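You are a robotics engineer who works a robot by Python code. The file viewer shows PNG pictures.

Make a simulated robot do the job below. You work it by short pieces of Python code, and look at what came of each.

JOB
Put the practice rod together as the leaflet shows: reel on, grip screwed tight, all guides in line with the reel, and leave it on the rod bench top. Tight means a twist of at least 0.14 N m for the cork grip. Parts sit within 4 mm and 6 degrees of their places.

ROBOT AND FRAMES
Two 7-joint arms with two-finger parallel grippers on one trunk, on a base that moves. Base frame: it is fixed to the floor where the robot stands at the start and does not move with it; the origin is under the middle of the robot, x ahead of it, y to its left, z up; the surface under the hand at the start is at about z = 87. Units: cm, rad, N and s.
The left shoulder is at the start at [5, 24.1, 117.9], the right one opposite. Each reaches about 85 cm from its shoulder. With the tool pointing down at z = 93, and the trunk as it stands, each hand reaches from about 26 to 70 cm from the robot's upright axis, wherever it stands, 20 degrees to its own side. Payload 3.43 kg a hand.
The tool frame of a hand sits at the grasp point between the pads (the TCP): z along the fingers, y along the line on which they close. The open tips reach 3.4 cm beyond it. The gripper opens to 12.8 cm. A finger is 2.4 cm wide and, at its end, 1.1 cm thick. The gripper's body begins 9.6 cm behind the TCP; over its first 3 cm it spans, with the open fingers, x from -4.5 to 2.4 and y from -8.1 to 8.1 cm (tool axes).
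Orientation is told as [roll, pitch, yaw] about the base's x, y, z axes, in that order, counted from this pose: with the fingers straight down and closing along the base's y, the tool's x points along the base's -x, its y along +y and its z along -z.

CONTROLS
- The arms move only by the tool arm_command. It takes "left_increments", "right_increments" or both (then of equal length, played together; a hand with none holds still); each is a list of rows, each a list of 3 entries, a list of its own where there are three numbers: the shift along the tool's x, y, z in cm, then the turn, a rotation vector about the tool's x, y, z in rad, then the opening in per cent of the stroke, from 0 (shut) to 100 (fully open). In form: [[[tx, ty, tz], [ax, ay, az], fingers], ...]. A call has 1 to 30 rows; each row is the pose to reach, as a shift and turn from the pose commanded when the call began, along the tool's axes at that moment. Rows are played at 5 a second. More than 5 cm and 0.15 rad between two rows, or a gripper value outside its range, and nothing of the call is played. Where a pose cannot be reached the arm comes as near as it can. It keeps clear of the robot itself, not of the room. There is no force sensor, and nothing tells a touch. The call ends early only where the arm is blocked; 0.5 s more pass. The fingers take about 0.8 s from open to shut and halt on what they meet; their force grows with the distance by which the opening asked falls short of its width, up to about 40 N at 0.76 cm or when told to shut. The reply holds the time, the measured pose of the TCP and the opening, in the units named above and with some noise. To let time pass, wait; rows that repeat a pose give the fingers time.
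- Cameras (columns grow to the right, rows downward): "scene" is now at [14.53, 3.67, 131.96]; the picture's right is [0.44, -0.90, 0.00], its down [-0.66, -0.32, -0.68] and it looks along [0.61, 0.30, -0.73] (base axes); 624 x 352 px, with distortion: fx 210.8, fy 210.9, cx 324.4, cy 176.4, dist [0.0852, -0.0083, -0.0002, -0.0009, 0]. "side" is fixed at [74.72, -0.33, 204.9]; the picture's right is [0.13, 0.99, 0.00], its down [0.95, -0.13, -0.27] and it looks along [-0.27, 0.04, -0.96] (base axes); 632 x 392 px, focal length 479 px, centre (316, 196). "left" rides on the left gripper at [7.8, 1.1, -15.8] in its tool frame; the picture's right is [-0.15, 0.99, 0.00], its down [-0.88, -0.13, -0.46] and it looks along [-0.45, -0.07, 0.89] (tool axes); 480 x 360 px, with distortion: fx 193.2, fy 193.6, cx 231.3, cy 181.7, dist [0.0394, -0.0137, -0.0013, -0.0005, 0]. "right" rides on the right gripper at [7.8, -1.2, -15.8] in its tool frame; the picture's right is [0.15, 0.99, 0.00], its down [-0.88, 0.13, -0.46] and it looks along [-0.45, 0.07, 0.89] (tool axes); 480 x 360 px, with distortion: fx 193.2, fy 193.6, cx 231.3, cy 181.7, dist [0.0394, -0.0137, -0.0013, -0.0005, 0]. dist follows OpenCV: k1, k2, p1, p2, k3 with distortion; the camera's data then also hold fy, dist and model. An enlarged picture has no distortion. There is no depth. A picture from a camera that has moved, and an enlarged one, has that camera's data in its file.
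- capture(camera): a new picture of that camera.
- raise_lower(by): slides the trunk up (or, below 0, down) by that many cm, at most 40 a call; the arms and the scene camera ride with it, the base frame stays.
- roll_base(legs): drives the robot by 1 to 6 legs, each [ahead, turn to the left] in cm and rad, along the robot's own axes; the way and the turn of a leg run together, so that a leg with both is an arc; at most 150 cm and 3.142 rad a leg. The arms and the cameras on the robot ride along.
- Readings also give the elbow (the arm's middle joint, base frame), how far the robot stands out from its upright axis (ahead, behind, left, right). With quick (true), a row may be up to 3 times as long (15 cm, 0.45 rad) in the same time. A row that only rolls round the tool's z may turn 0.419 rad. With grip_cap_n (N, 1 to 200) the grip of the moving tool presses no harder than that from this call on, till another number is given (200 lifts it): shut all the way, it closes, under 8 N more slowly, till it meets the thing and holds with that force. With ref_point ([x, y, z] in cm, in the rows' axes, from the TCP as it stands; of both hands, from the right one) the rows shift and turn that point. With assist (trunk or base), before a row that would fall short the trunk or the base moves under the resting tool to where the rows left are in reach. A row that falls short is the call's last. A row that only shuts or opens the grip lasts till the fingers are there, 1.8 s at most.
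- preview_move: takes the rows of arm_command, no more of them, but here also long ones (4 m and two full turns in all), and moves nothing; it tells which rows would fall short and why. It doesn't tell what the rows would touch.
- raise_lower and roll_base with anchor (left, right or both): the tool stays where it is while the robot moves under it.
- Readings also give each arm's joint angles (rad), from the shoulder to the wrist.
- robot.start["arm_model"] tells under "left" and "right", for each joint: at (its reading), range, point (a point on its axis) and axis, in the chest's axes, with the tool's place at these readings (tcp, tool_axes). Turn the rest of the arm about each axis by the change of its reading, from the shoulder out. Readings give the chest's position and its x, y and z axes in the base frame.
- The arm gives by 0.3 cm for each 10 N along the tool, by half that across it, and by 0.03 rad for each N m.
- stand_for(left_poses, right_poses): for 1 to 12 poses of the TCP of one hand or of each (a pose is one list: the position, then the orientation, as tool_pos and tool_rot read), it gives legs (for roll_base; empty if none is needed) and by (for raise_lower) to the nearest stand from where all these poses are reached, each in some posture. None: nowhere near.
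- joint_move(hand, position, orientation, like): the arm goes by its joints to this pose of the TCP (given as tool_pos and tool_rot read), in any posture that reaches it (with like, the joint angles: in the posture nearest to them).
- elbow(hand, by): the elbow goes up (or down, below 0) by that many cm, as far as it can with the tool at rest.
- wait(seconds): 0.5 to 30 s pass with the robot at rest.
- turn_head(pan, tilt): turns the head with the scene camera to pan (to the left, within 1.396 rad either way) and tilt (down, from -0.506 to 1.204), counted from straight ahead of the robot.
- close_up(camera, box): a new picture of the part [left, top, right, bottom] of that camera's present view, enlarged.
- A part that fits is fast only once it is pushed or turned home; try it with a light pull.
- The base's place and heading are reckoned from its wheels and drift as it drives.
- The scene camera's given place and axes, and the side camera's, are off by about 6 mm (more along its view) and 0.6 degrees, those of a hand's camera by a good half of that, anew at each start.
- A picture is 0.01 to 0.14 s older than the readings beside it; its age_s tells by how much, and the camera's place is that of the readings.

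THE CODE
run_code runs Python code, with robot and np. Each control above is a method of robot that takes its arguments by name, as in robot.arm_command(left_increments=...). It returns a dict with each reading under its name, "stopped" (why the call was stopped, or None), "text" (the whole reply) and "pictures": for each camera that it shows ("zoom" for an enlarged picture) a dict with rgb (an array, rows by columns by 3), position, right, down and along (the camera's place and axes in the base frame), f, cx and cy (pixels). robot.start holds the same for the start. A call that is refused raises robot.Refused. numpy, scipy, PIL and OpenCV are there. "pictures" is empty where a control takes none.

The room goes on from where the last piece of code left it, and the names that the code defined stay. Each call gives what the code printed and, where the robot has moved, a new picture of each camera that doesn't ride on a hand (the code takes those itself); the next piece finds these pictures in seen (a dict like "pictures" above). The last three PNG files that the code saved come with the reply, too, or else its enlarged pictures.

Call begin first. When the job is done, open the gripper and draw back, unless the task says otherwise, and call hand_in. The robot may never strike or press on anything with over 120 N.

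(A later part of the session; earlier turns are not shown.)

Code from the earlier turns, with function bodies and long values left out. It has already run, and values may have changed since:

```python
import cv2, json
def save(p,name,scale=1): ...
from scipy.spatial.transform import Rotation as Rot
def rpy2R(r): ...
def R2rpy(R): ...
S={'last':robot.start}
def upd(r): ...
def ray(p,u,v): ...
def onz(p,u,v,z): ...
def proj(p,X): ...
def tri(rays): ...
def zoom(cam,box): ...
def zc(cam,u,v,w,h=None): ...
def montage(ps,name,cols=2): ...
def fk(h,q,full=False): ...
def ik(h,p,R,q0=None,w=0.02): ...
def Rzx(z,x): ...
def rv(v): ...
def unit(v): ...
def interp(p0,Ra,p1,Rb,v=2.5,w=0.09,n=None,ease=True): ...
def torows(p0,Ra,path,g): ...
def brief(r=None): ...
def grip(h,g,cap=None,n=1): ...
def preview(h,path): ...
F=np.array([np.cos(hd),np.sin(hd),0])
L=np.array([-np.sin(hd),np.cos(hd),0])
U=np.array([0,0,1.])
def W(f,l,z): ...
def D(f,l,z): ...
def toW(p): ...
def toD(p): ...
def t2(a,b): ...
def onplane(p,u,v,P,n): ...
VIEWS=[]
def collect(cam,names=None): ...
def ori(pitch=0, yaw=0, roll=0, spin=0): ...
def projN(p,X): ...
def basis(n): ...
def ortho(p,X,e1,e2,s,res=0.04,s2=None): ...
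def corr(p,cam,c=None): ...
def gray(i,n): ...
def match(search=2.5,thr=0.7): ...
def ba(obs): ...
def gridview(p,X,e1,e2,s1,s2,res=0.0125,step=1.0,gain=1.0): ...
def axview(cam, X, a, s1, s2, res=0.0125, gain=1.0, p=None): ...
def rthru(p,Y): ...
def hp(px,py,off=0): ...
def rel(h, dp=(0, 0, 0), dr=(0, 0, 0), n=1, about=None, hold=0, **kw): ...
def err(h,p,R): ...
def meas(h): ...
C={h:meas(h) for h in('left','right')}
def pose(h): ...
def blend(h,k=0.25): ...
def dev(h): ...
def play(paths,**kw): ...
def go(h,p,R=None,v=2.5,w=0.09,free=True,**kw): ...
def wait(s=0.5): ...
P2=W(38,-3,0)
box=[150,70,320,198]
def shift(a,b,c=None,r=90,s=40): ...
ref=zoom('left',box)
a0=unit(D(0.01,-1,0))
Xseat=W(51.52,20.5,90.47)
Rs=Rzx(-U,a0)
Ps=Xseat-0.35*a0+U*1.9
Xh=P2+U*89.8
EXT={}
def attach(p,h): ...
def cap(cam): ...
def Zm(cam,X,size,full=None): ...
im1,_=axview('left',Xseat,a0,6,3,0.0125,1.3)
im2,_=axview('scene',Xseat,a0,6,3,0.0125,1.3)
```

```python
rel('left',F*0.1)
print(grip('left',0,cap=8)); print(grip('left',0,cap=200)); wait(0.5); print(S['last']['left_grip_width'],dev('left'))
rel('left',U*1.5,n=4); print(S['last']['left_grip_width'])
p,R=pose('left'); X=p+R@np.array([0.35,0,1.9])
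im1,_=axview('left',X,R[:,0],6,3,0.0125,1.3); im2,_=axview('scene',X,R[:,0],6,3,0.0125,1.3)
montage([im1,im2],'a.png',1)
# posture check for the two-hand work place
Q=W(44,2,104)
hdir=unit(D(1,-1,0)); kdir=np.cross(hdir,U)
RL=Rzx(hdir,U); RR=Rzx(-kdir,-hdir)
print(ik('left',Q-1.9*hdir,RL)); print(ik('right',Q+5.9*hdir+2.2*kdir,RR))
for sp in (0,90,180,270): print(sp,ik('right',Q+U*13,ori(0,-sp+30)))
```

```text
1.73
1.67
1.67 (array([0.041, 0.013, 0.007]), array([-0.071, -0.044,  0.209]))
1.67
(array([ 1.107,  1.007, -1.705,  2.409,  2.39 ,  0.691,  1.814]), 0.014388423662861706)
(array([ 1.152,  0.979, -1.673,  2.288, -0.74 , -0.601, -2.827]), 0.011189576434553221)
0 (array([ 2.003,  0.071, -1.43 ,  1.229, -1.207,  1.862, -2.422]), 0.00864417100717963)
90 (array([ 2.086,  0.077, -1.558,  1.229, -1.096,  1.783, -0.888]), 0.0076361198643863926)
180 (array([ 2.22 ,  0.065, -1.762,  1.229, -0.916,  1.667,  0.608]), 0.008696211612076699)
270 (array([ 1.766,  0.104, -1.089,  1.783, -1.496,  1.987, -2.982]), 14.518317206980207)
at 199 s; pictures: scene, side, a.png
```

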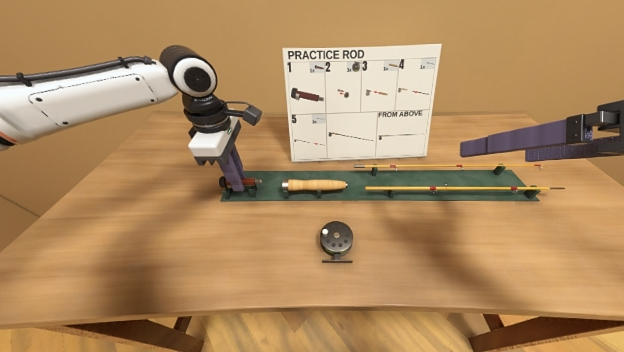

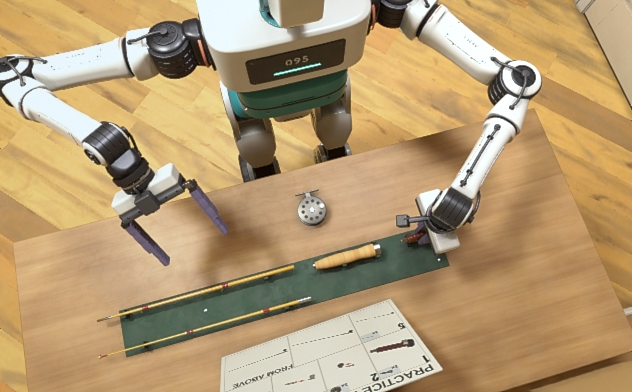

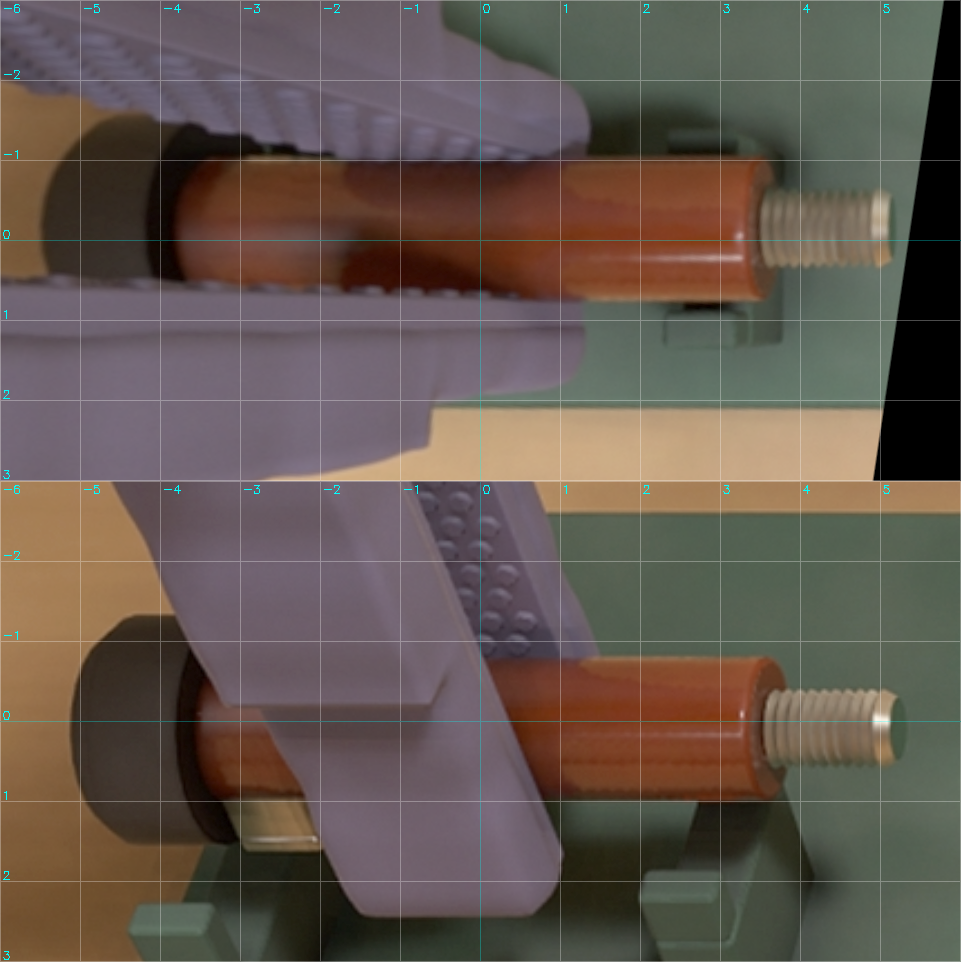

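```python
EXT['left']=(EXT['left'][0]+np.array([0,0.12,0]),EXT['left'][1])
Q=W(48,0,104)
def elb(h,q): return toW(fk(h,q,True)[2][3])
q,e=ik('left',Q-1.9*hdir,RL); print(q,e,elb('left',q))
q,e=ik('right',Q+5.9*hdir+2.2*kdir,RR); print(q,e,elb('right',q))
go('left',W(50,20,102),None,v=1.5)
path=interp(*pose('left'),Q-1.9*hdir+L*6,RL,v=1.5,w=0.07)
print(preview('left',path[::2]+[path[-1]]))
ok=go('left',Q-1.9*hdir+L*6,RL,v=1.5,w=0.07); print(ok,dev('left'),toW(S['last']['left_elbow'])); brief()
p,R=pose('left'); X=p+R@np.array([0,0,2.4])
montage([Zm('scene',X,16),Zm('side',X,12)],'a.png')
```

```text
[ 0.043  0.249 -0.372  2.273  0.684 -0.663  2.84 ] 0.0077869642897884835 [ 8.103 30.97  87.932]
[ 1.173  0.998 -1.631  2.161 -0.82  -0.468 -2.684] 0.010316160106498726 [ 21.93  -49.157 110.764]
every row is in reach
True (array([ 0.062,  0.018, -0.06 ]), array([-0.205, -0.141,  0.043])) [ 7.175 38.62  90.64 ]
L [52.51, 14.43, 103.92] [2.959, 1.565, -0.834] w 1.67 q [0.014, 0.506, -0.278, 2.292, 0.923, -0.532, 2.834]
R [52.72, -23.24, 110.14] [0.322, -0.724, 0.101] w 12.79 q [1.662, 1.648, -1.288, 2.358, -1.552, 1.093, -2.459]
at 206 s; pictures: scene, side, a.png
```

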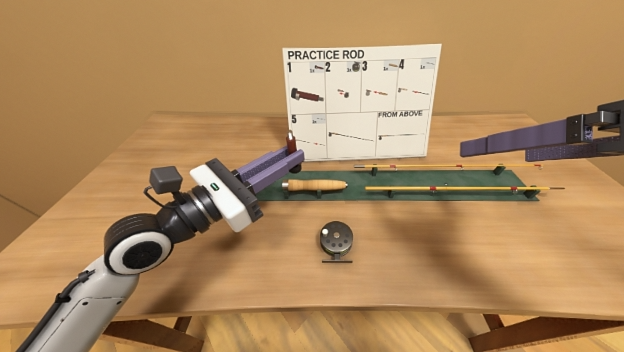

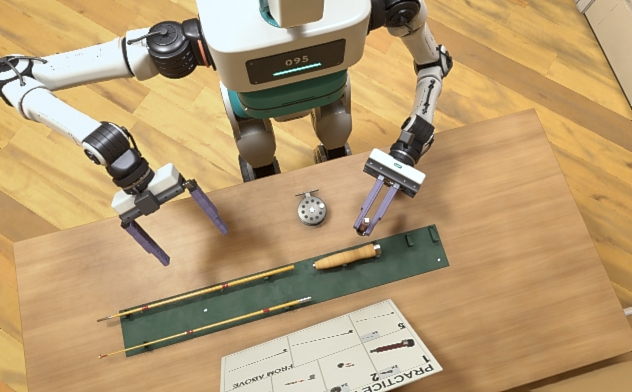

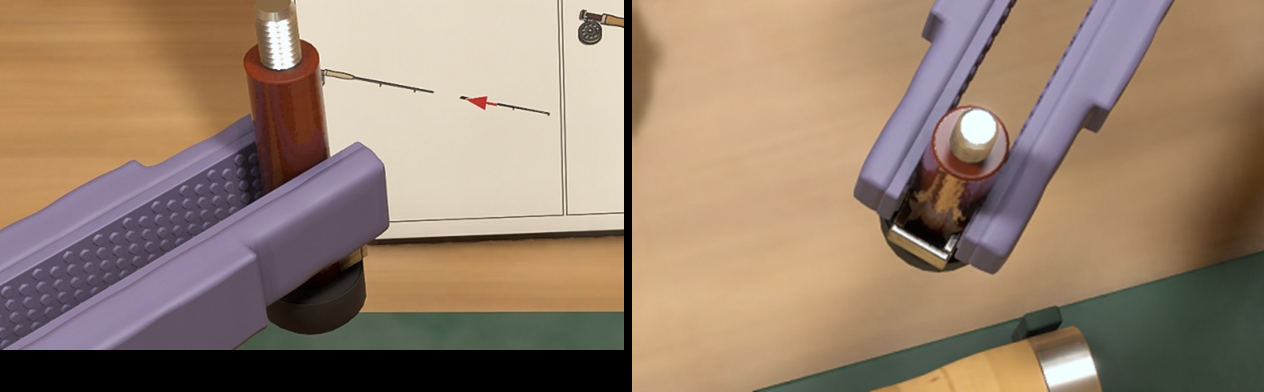

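```python
go('left',Q-1.9*hdir+L*14,RL,v=1.5)
P2=W(38.15,-3.1,0)
C['right']=meas('right')
go('right',W(40,-18,103),ori(15,0)); go('right',P2+U*99,ori()); grip('right',75)
for z in (97,95.5,94,93,92): go('right',P2+U*z,ori(),v=1); print(dev('right'))
go('right',P2+U*90.5,ori(),v=0.3,free=False); print(dev('right'))
Xh=P2+U*89.85
montage([gridview(Zm('right',Xh,20),Xh,-L,-F,6,6,0.02,gain=1.5),Zm('scene',P2+U*88,18)],'a.png',2)
brief()
```

```text
(array([ 0.017, -0.022, -0.045]), array([ 0.301,  0.172, -0.044]))
(array([-0.011,  0.057, -0.09 ]), array([-0.129, -0.172, -0.   ]))
(array([-0.018, -0.169, -0.052]), array([-0.129, -0.172, -0.   ]))
(array([-0.036,  0.038,  0.067]), array([-0.129, -0.172, -0.   ]))
(array([-0.036,  0.038, -0.097]), array([-0.086,  0.129, -0.043]))
(array([ 0.065,  0.066, -0.06 ]), array([-0.115,  0.172, -0.057]))
L [51.43, 22.19, 104.0] [2.885, 1.567, -0.911] w 1.67 q [-0.122, 0.672, -0.033, 2.244, 1.471, -0.497, 2.459]
R [45.44, 2.99, 90.44] [-0.002, 0.003, 0.132] w 9.6 q [1.47, 0.349, -1.6, 1.859, -1.677, 1.538, -1.628]
at 220 s; pictures: scene, side, a.png
```

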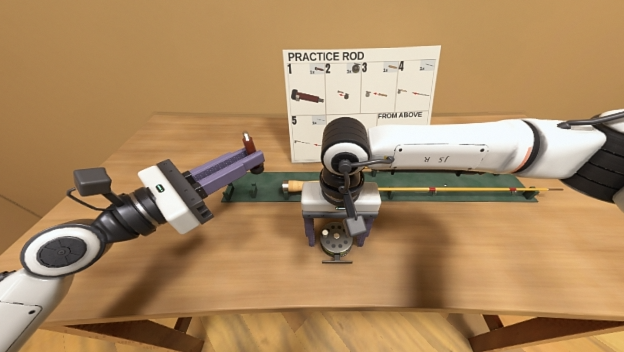

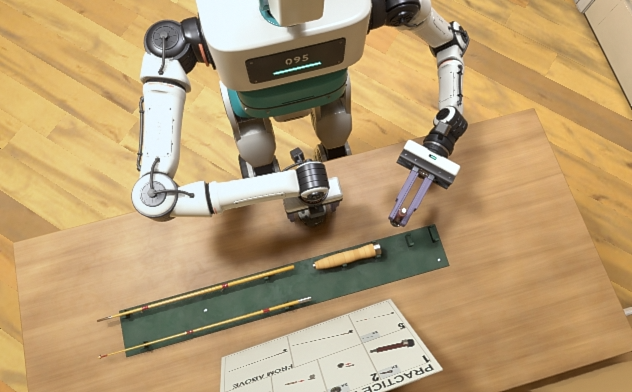

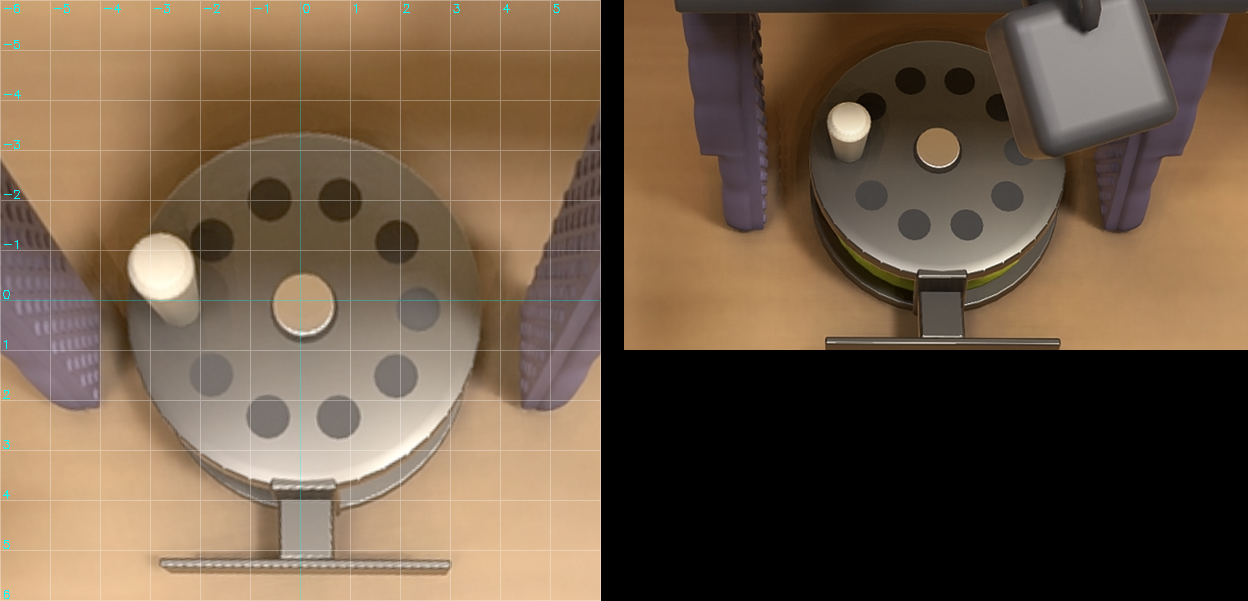

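```python
print(grip('right',0,cap=200)); wait(0.5)
boxR=[165,75,335,203]
refR=zoom('right',boxR)
def chk(): 
    z=zoom('right',boxR); return S['last']['right_grip_width'],shift(refR,z,c=(240,200),r=80)
rel('right',U*1.0,n=3); wait(1.5); print(chk())
go('right',W(39,-8,91.6),ori(0,15),v=1.2,w=0.05); print(chk())
go('right',W(40,-10,93),ori(0,0,10),v=1.2,w=0.05); print(chk())
save(zoom('right',boxR),'a.png')
```

```text
7.12
(7.12, array([-0.339,  0.231]))
(7.12, array([-0.427,  0.32 ]))
(7.12, array([-0.202,  0.239]))
at 228 s; pictures: scene, side, a.png
```

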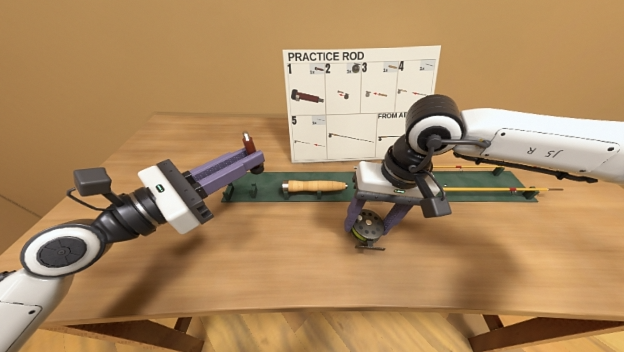

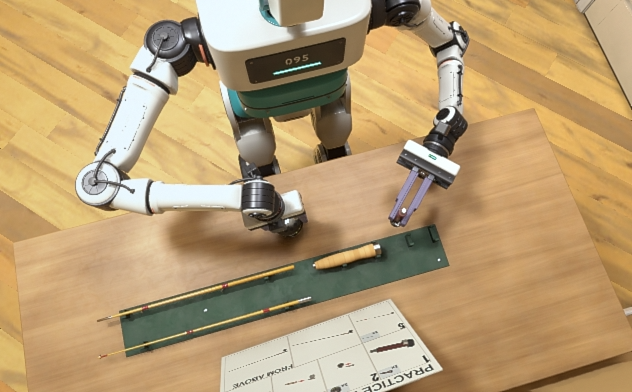

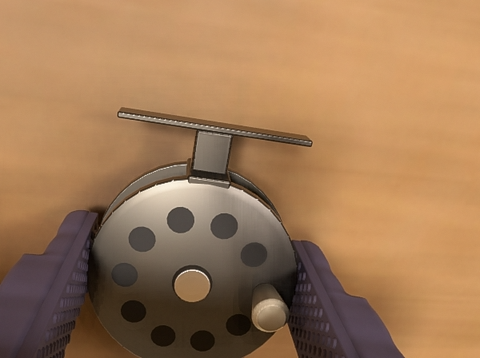

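```python
go('right',W(42,-10,100),ori(0,0,15),v=1.5,w=0.06); print(chk())
Pr=Q+5.92*hdir+2.15*kdir+U*2.2
path=interp(*pose('right'),Pr+3*hdir,RR,v=1.5,w=0.06)
print(preview('right',path[::2]+[path[-1]]))
n=len(path)
for k in (n//3,2*n//3,n-1):
    ok=go('right',*path[k],v=1.5,w=0.06); print(ok,chk(),toW(S['last']['right_elbow']))
    if not ok: break
if ok: go('left',Q-1.9*hdir,RL,v=1.5)
brief(); print(dev('left'),dev('right'))
montage([Zm('scene',Q+2*hdir,20),Zm('side',Q+2*hdir,16),Zm('right',Q+2*hdir,16),Zm('left',Q+2*hdir,16)],'a.png')
```

```text
(7.12, array([-0.058,  0.338]))
every row is in reach
True (7.12, array([0.12 , 0.829])) [ 24.433 -48.357 115.68 ]
True (7.12, array([0.114, 0.806])) [ 19.367 -51.009 111.55 ]
True (7.12, array([-1.178,  0.772])) [ 16.342 -46.397  99.61 ]
L [53.25, 8.6, 103.94] [2.78, 1.567, -1.015] w 1.67 q [-0.005, 0.105, -0.29, 2.265, 0.759, -0.757, 2.655]
R [60.67, 0.13, 106.33] [1.571, 0.003, -0.655] w 7.12 q [0.508, 0.853, -0.719, 2.119, -2.613, 0.272, -1.114]
(array([ 0.033,  0.11 , -0.045]), array([-0.149, -0.067, -0.043])) (array([ 0.111, -0.041,  0.09 ]), array([ 0.118,  0.105, -0.083]))
at 239 s; pictures: scene, side, a.png
```

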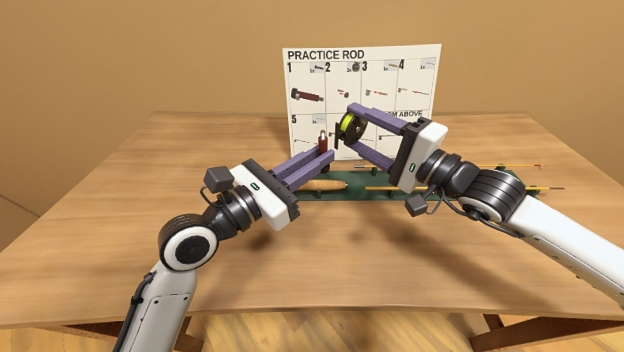

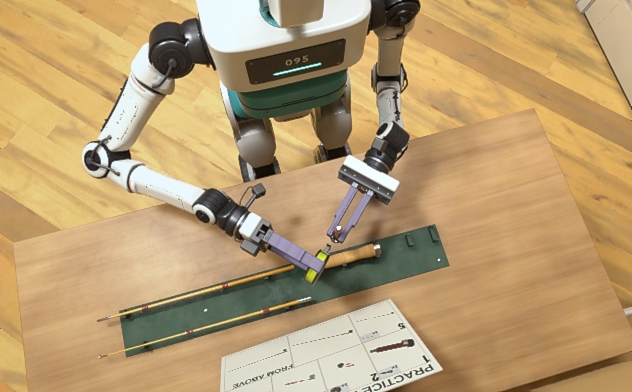

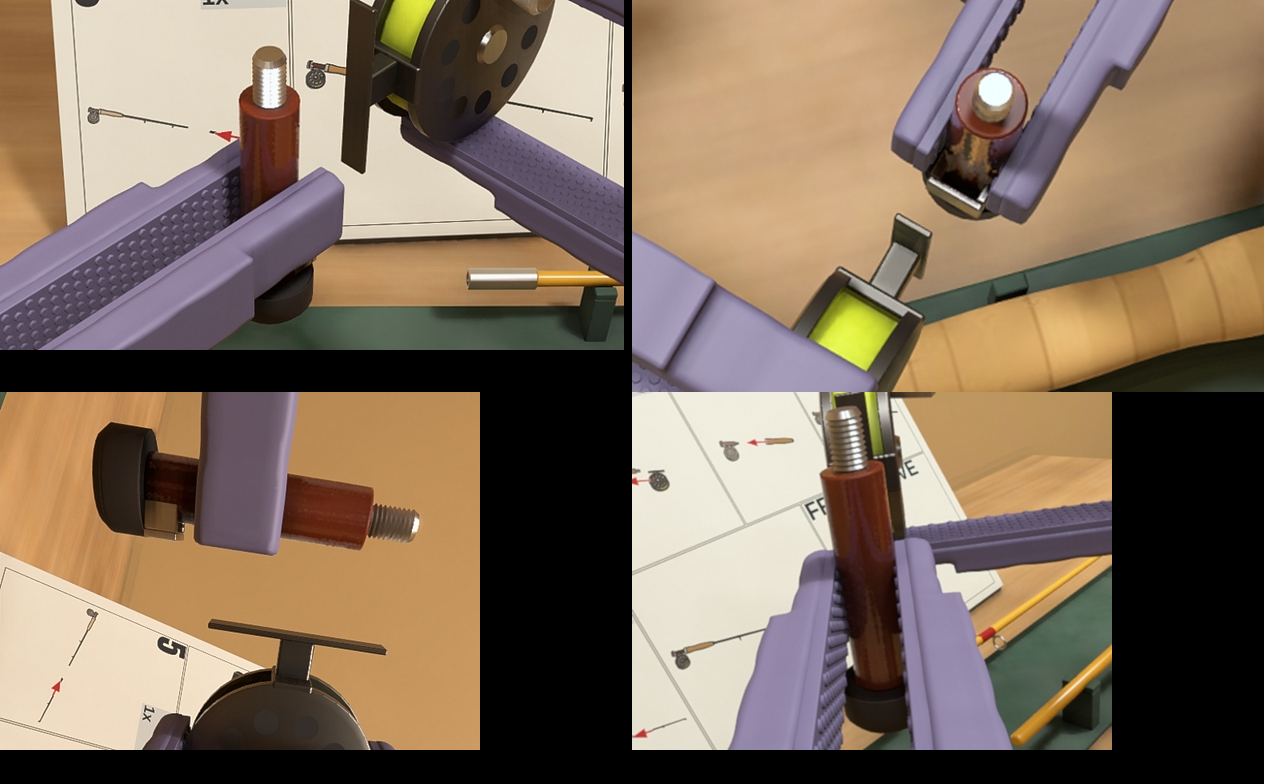

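```python
def reelviews(hh=2.2,ztop=5.3):
    pr=Zm('right',Q+hh*hdir+U*0.8,15)
    a=gridview(pr,Q,U,hdir,6,5,0.01,gain=1.6)[300:]
    pd=Zm('side',Q+hh*hdir,9)
    b=gridview(pd,Q-U*1.88,kdir,hdir,2.5,5.5,0.008,step=0.5,gain=1.4)[500:]
    c=gridview(pd,Q+U*ztop,kdir,hdir,2.5,5.5,0.008,step=0.5,gain=1.4)[500:]
    for im in (a,b,c): pass
    save({'rgb':a},'a.png'); montage([b,c],'b.png')
    return pr,pd
pr,pd=reelviews()
print(np.array([hdir,kdir,U])@(pr['position']-Q),np.array([hdir,kdir,U])@(pd['position']-Q))
```

```text
[ 0.903 18.195  0.936] [ 20.591  -5.619 100.989]
at 239 s; pictures: a.png, b.png
```

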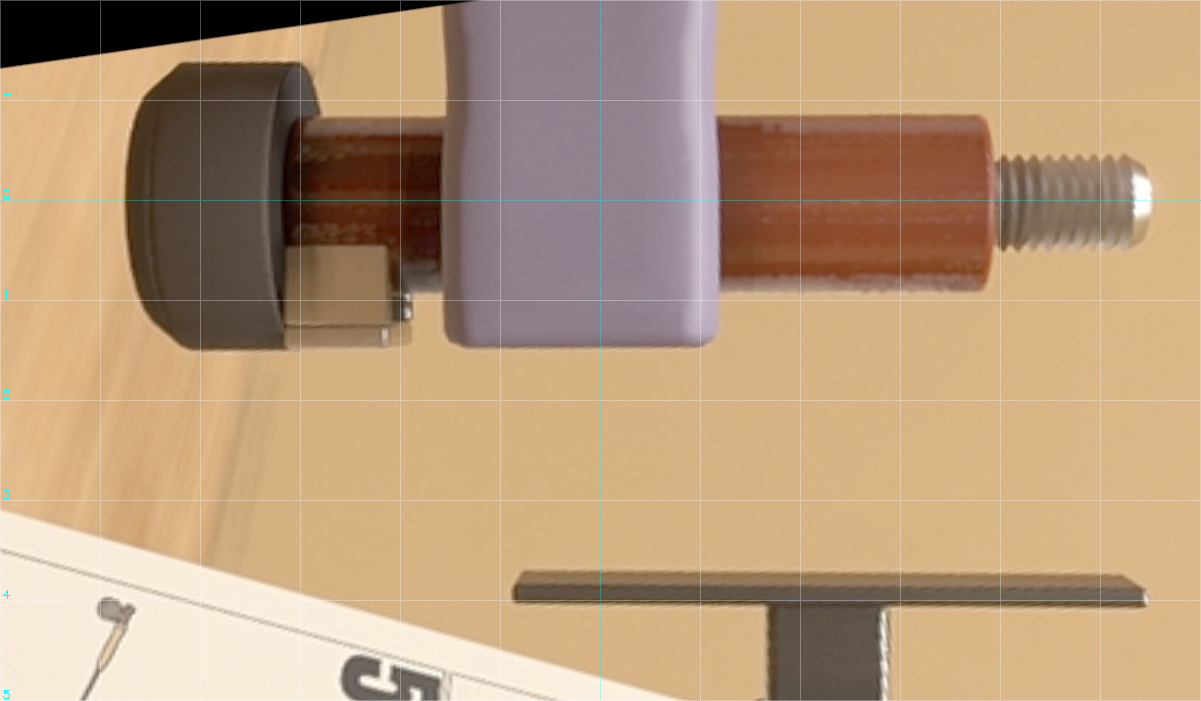

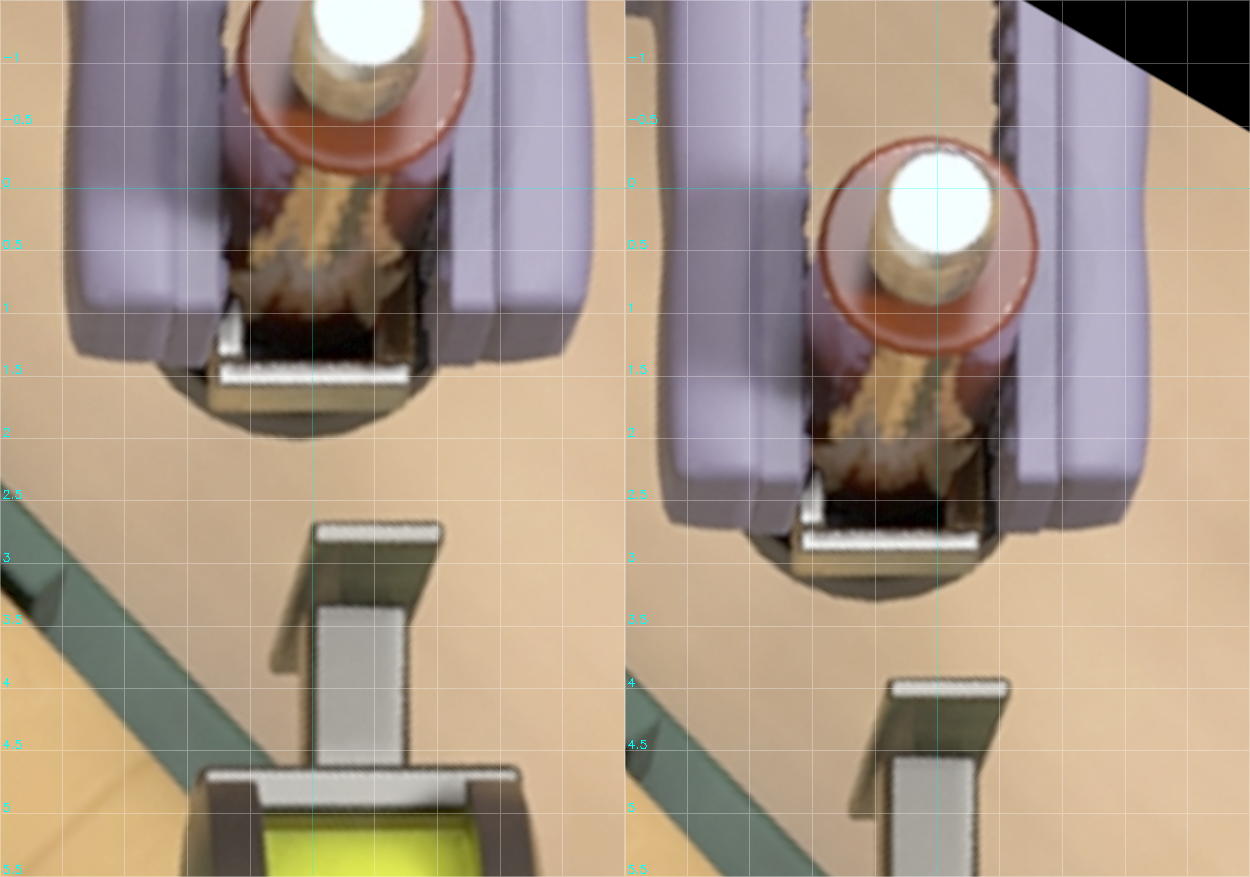

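```python
footb=Q+3.85*hdir-0.8*U
rel('right',-0.075*kdir-1.0*hdir,0.01*kdir,n=4,about=footb)
rel('right',-1.6*hdir-0.5*U,n=8,hold=2)
print(chk(),dev('left'),dev('right'))
def reelviews(ztop):
    pr=Zm('right',Q+1.0*hdir+U*0.3,12)
    a=gridview(pr,Q,U,hdir,6,3,0.01,gain=1.8)[150:]
    pd=Zm('side',Q+1.0*hdir,6)
    b=gridview(pd,Q-U*2.0,kdir,hdir,2.0,3,0.0065,step=0.5,gain=1.4)[300:]
    c=gridview(pd,Q+U*ztop,kdir,hdir,2.0,3,0.0065,step=0.5,gain=1.4)[300:]
    save({'rgb':a},'a.png'); montage([b,c],'b.png')
    return pr,pd
pr,pd=reelviews(4.85)
```

```text
(7.12, array([-0.938,  0.999])) (array([ 0.079,  0.003, -0.005]), array([-0.19 , -0.112, -0.158])) (array([-0.051, -0.087, -0.031]), array([-0.126,  0.025, -0.084]))
at 243 s; pictures: scene, side, a.png, b.png
```

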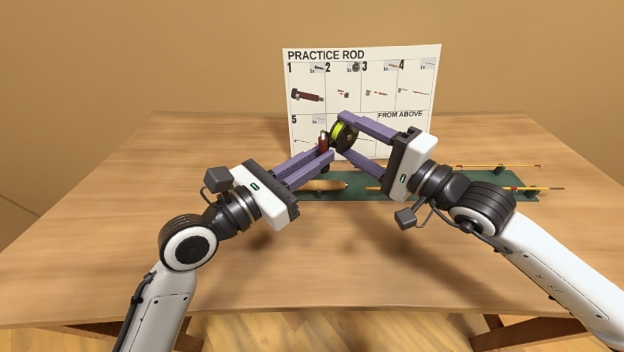

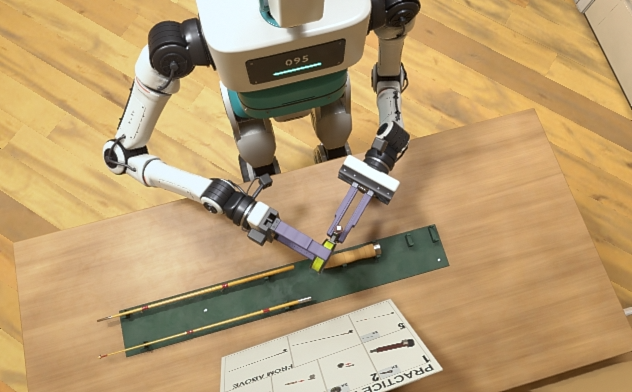

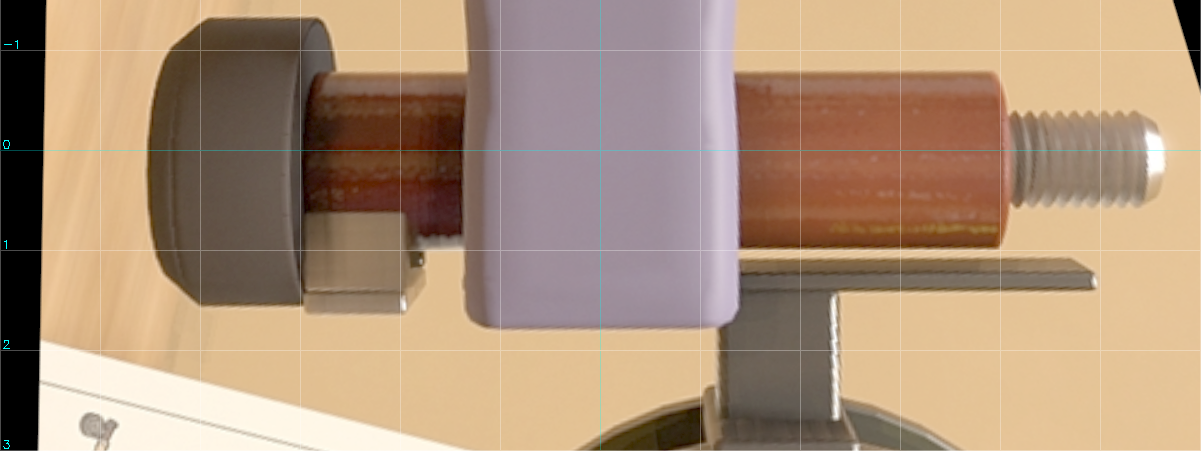

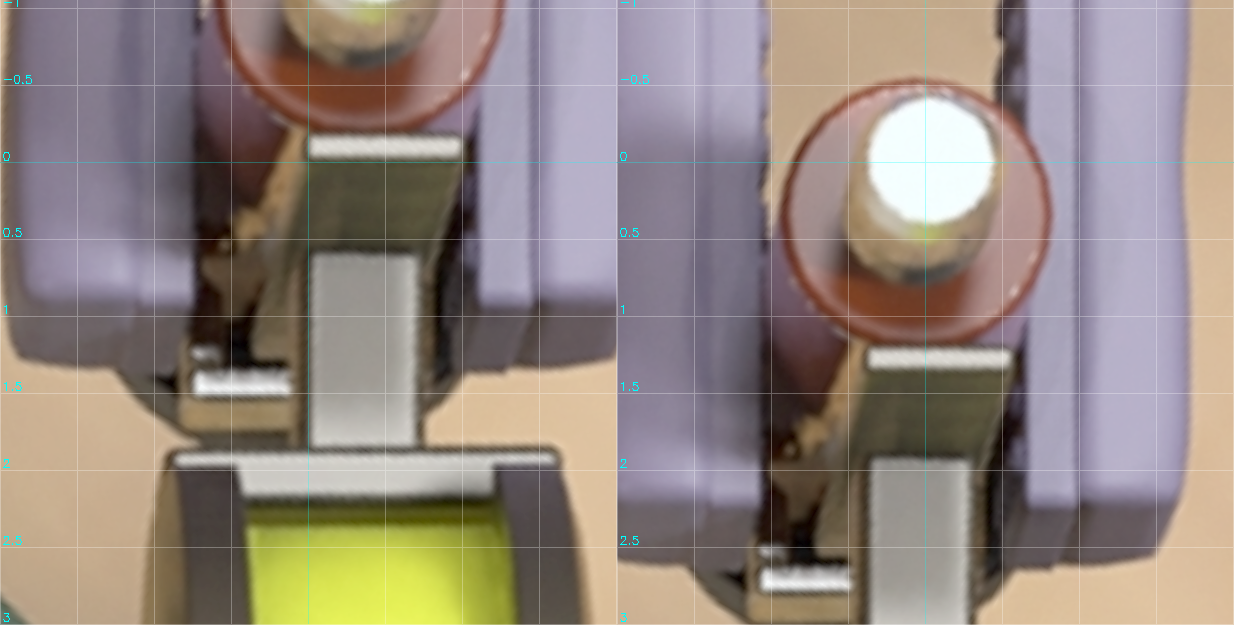

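```python
rel('right',-0.09*kdir-0.14*hdir-0.25*U,n=3,hold=2)
print(chk(),dev('left'),dev('right'))
pr,pd=reelviews(4.55)
```

```text
(7.12, array([-0.899,  1.005])) (array([ 0.08 ,  0.013, -0.015]), array([-0.238, -0.143, -0.158])) (array([ 0.079, -0.07 , -0.091]), array([-0.126,  0.025, -0.084]))
at 244 s; pictures: scene, side, a.png, b.png
```

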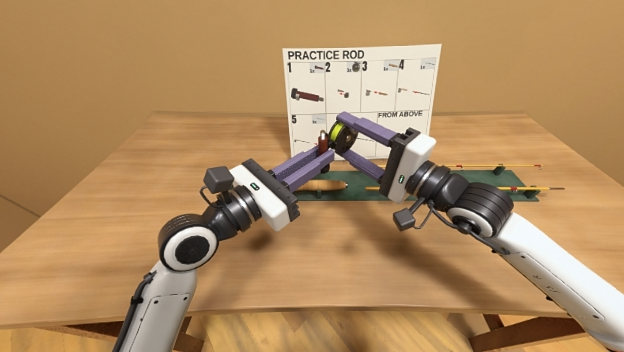

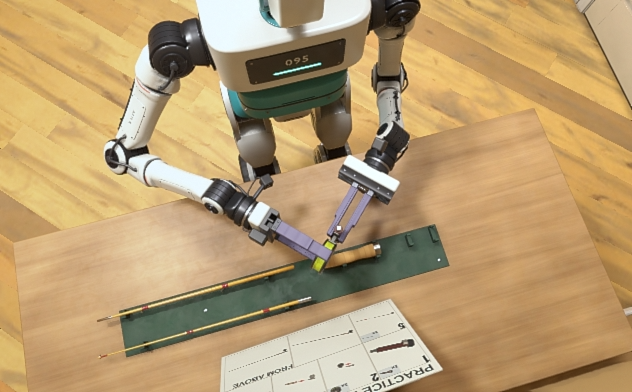

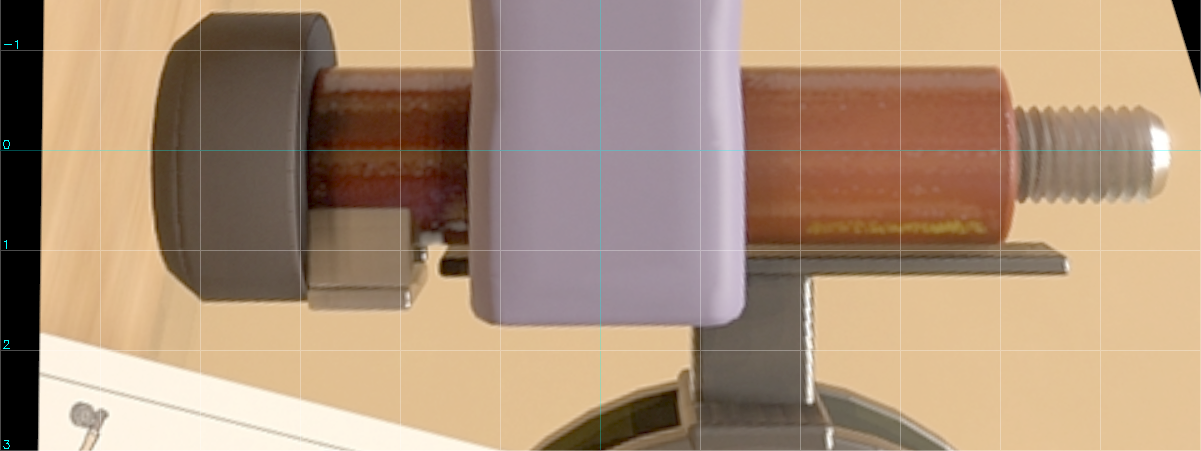

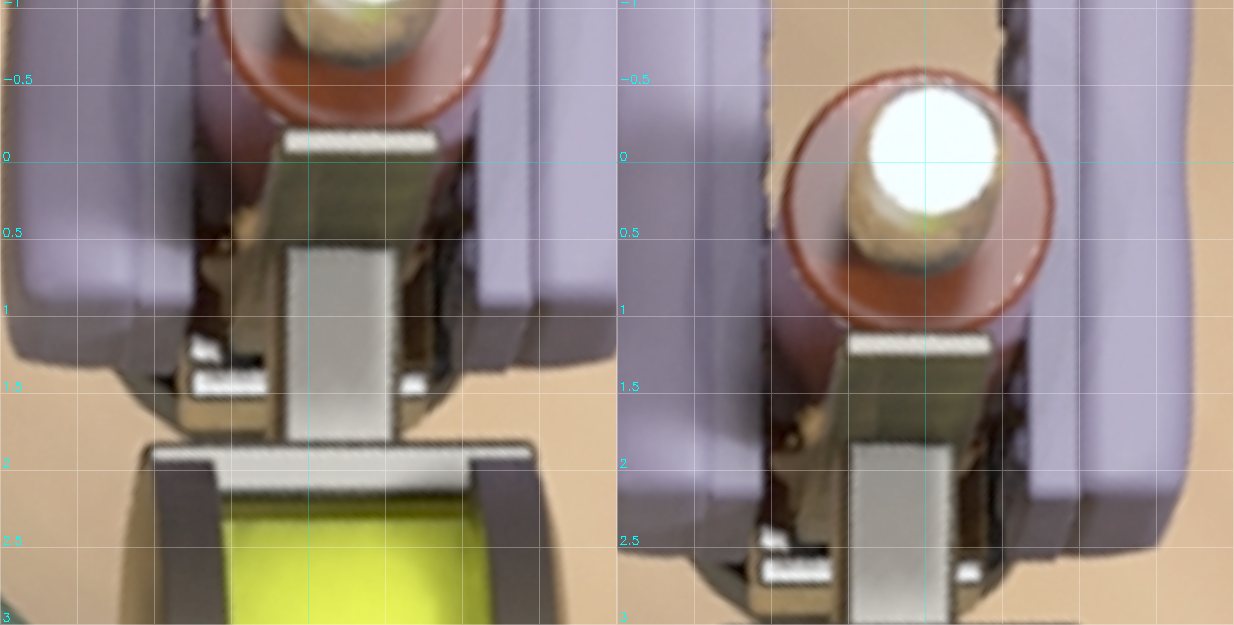

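```python
def sideR():
    pr=Zm('right',Q+1.0*hdir+U*0.3,12)
    return gridview(pr,Q,U,hdir,6,3,0.01,gain=1.8)[150:]
boxL=[190,20,300,190]
rel('right',0.025*kdir-0.65*U,n=5,hold=2); a=sideR(); print(chk(),dev('left'),dev('right'))
rel('right',-0.5*U,n=5,hold=2); b=sideR(); print(chk(),dev('left'),dev('right'))
montage([a,b],'a.png',1)
```

```text
(7.12, array([-1.004,  0.895])) (array([ 0.08 ,  0.013, -0.015]), array([-0.24 , -0.141, -0.101])) (array([ 0.05 , -0.097,  0.089]), array([-0.126,  0.025, -0.084]))
(7.12, array([-1.005,  0.734])) (array([ 0.09 ,  0.012, -0.015]), array([-0.188, -0.116, -0.215])) (array([0.061, 0.063, 0.039]), array([-0.045,  0.106, -0.084]))
at 247 s; pictures: scene, side, a.png
```

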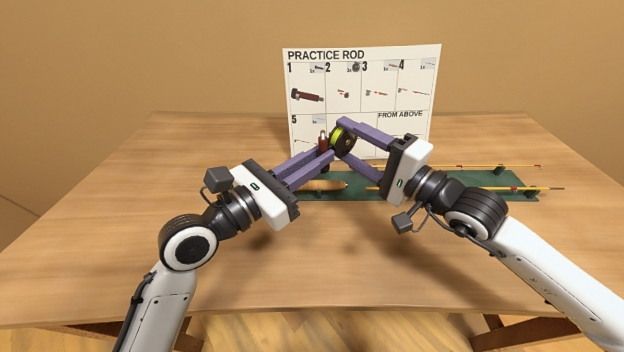

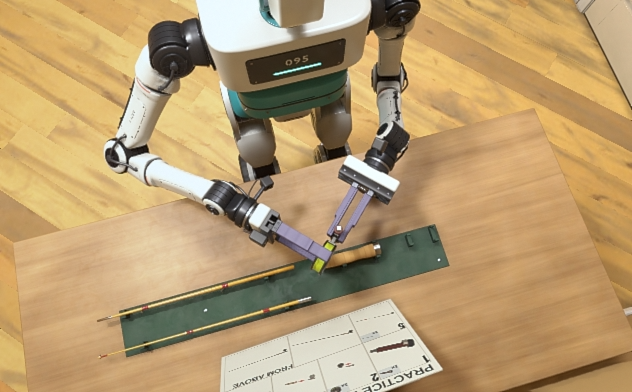

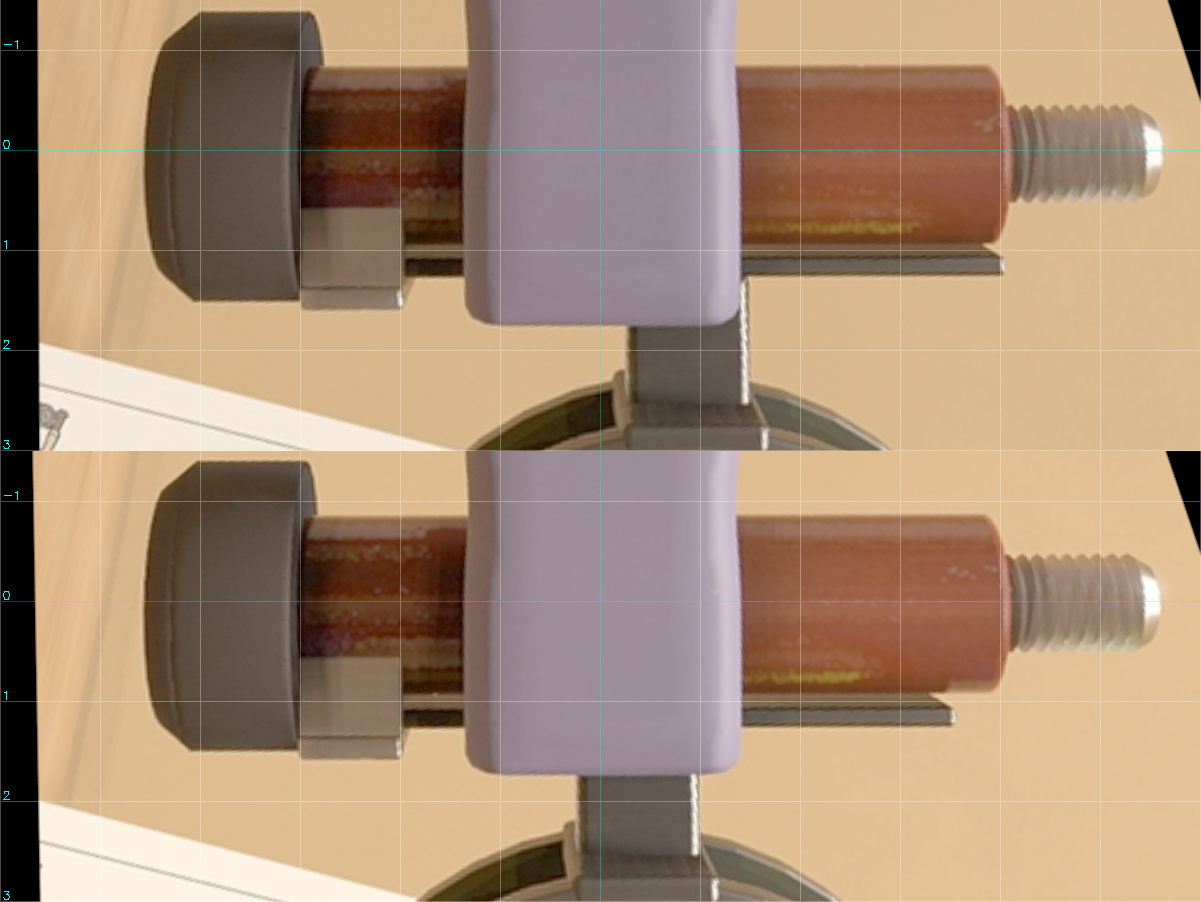

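```python
ims=[]
for d in (0.2,0.15,0.2):
    rel('right',-d*U,n=3,hold=2); ims.append(sideR()[100:330]); print(chk(),dev('left'),dev('right'))
montage(ims,'a.png',1)
```

```text
(7.12, array([-0.992,  0.606])) (array([ 0.116,  0.129, -0.095]), array([-0.107, -0.012, -0.101])) (array([-0.141, -0.092,  0.029]), array([ 0.199,  0.186, -0.083]))
(7.12, array([-1.   ,  0.604])) (array([ 0.133,  0.107, -0.145]), array([0.043, 0.013, 0.118])) (array([ 0.022, -0.083,  0.099]), array([0.36 , 0.268, 0.089]))
(7.12, array([-0.987,  0.618])) (array([ 0.112, -0.052, -0.065]), array([0.162, 0.137, 0.003])) (array([-0.029, -0.086,  0.249]), array([ 0.604,  0.186, -0.024]))
at 251 s; pictures: scene, side, a.png
```

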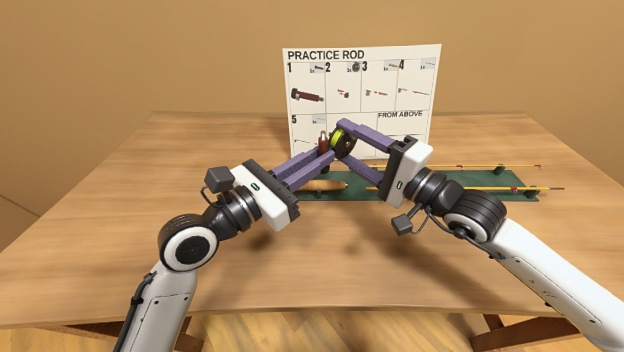

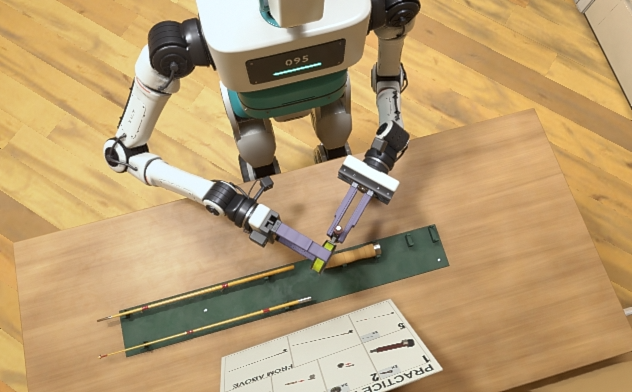

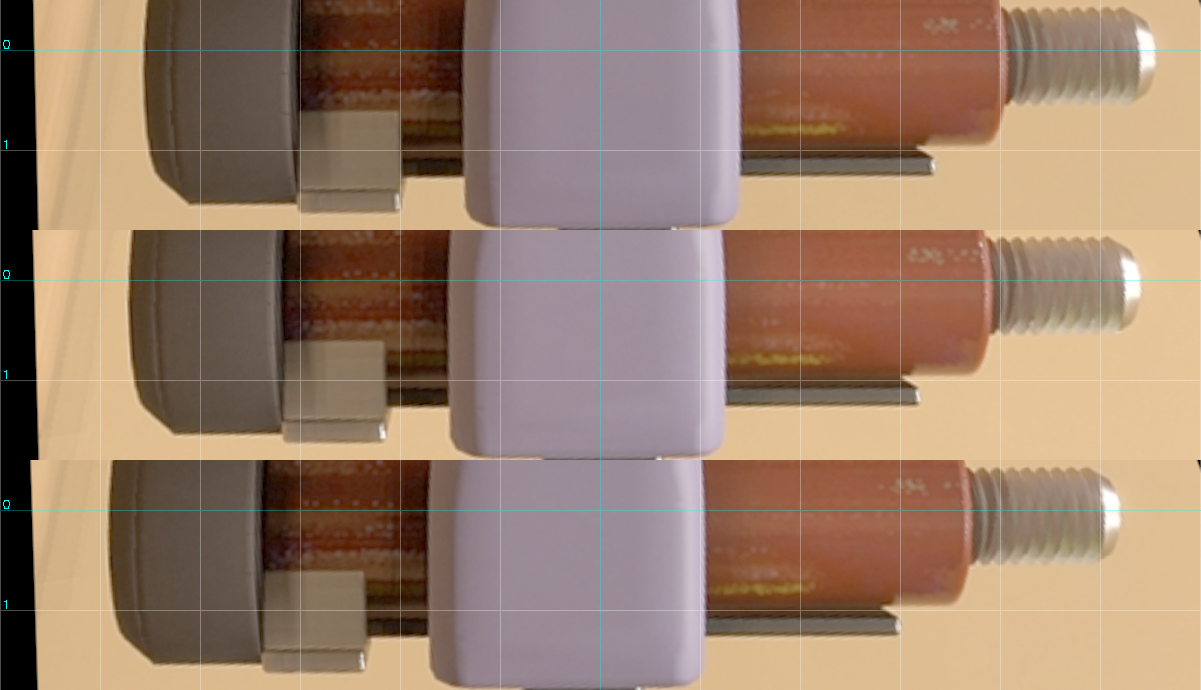

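```python
ims=[]
for d in (0.35,0.12,0.12,-0.24):
    rel('right',d*U,n=3,hold=2); ims.append(sideR()[100:330]); print(chk(),dev('left'),dev('right'))
montage(ims,'a.png',1)
```

```text
(7.12, array([-0.993,  0.611])) (array([ 0.098, -0.08 ,  0.055]), array([0.039, 0.067, 0.071])) (array([-0.011, -0.028, -0.101]), array([0.36 , 0.268, 0.089]))
(7.12, array([-0.995,  0.6  ])) (array([ 0.081, -0.058,  0.095]), array([-0.053,  0.03 , -0.158])) (array([-0.013, -0.119, -0.101]), array([ 0.158,  0.146, -0.026]))
(7.12, array([-1.039,  0.611])) (array([ 0.043, -0.043, -0.005]), array([-0.222, -0.017,  0.014])) (array([-0.035, -0.126, -0.191]), array([-0.045,  0.106, -0.084]))
(7.12, array([-0.996,  0.609])) (array([ 0.041, -0.052, -0.105]), array([-0.051,  0.042,  0.128])) (array([-0.106, -0.056, -0.061]), array([ 0.117,  0.105, -0.083]))
at 255 s; pictures: scene, side, a.png
```

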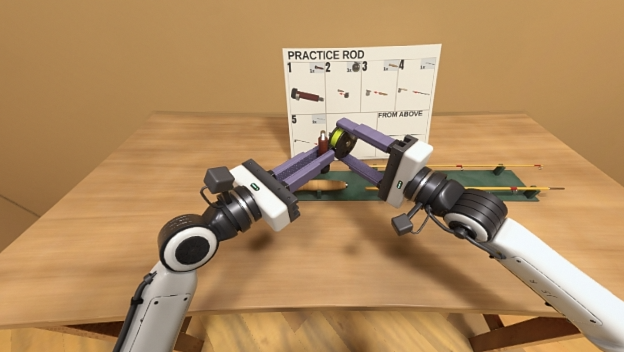

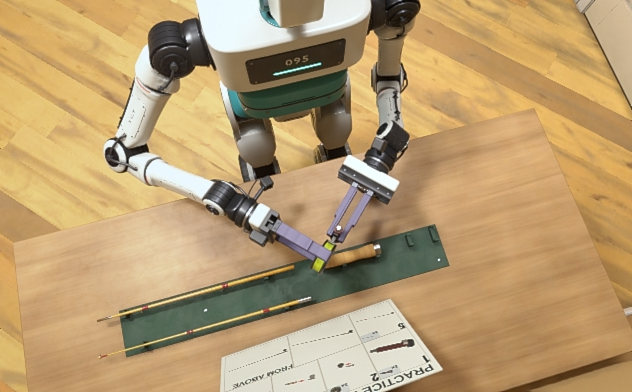

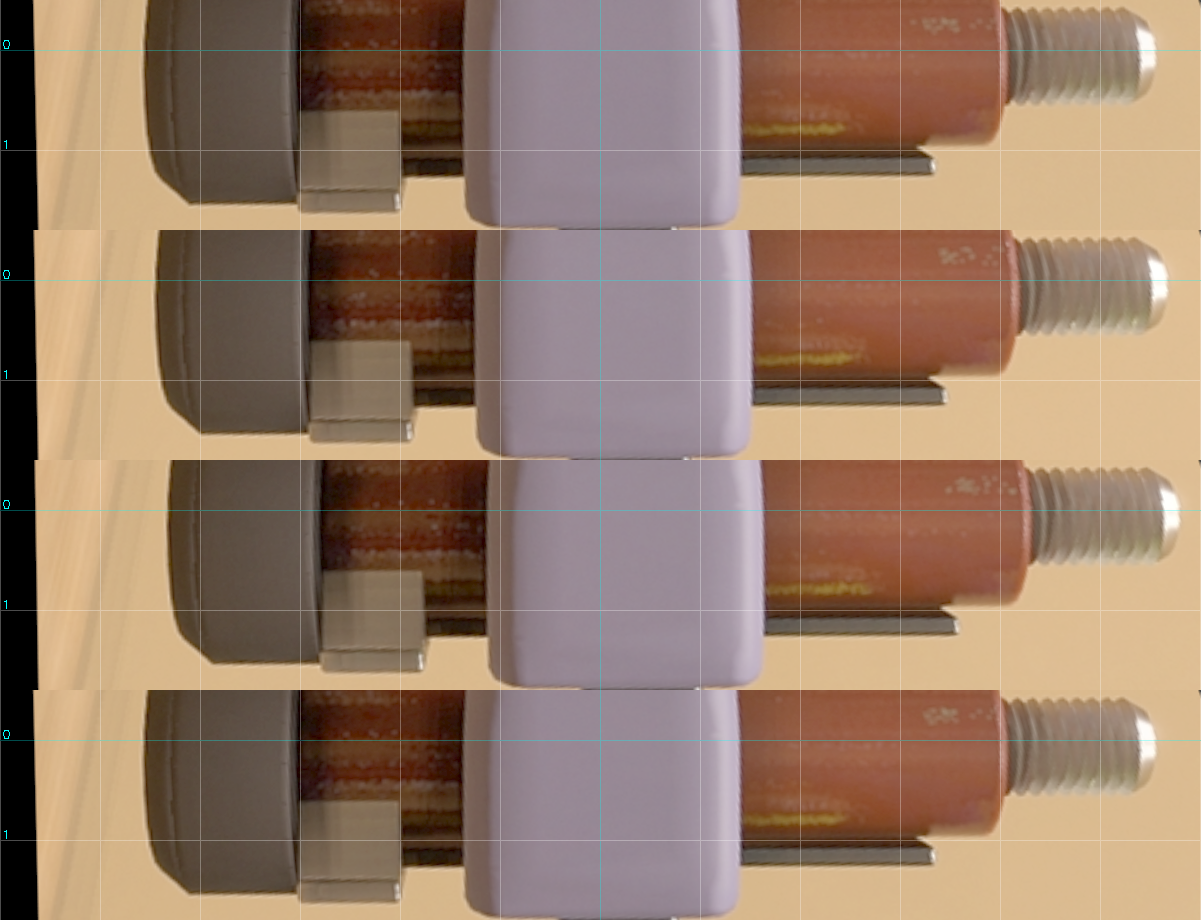

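```python
print(grip('right',62)); wait(1.0); a=sideR()[100:]
print(shift(refR,zoom('right',boxR),c=(240,200),r=80))
save({'rgb':a},'a.png'); save(Zm('right',Q+4*hdir,20),'b.png',1.5)
```

```text
7.92
[-0.592  0.417]
at 257 s; pictures: scene, side, a.png, b.png
```

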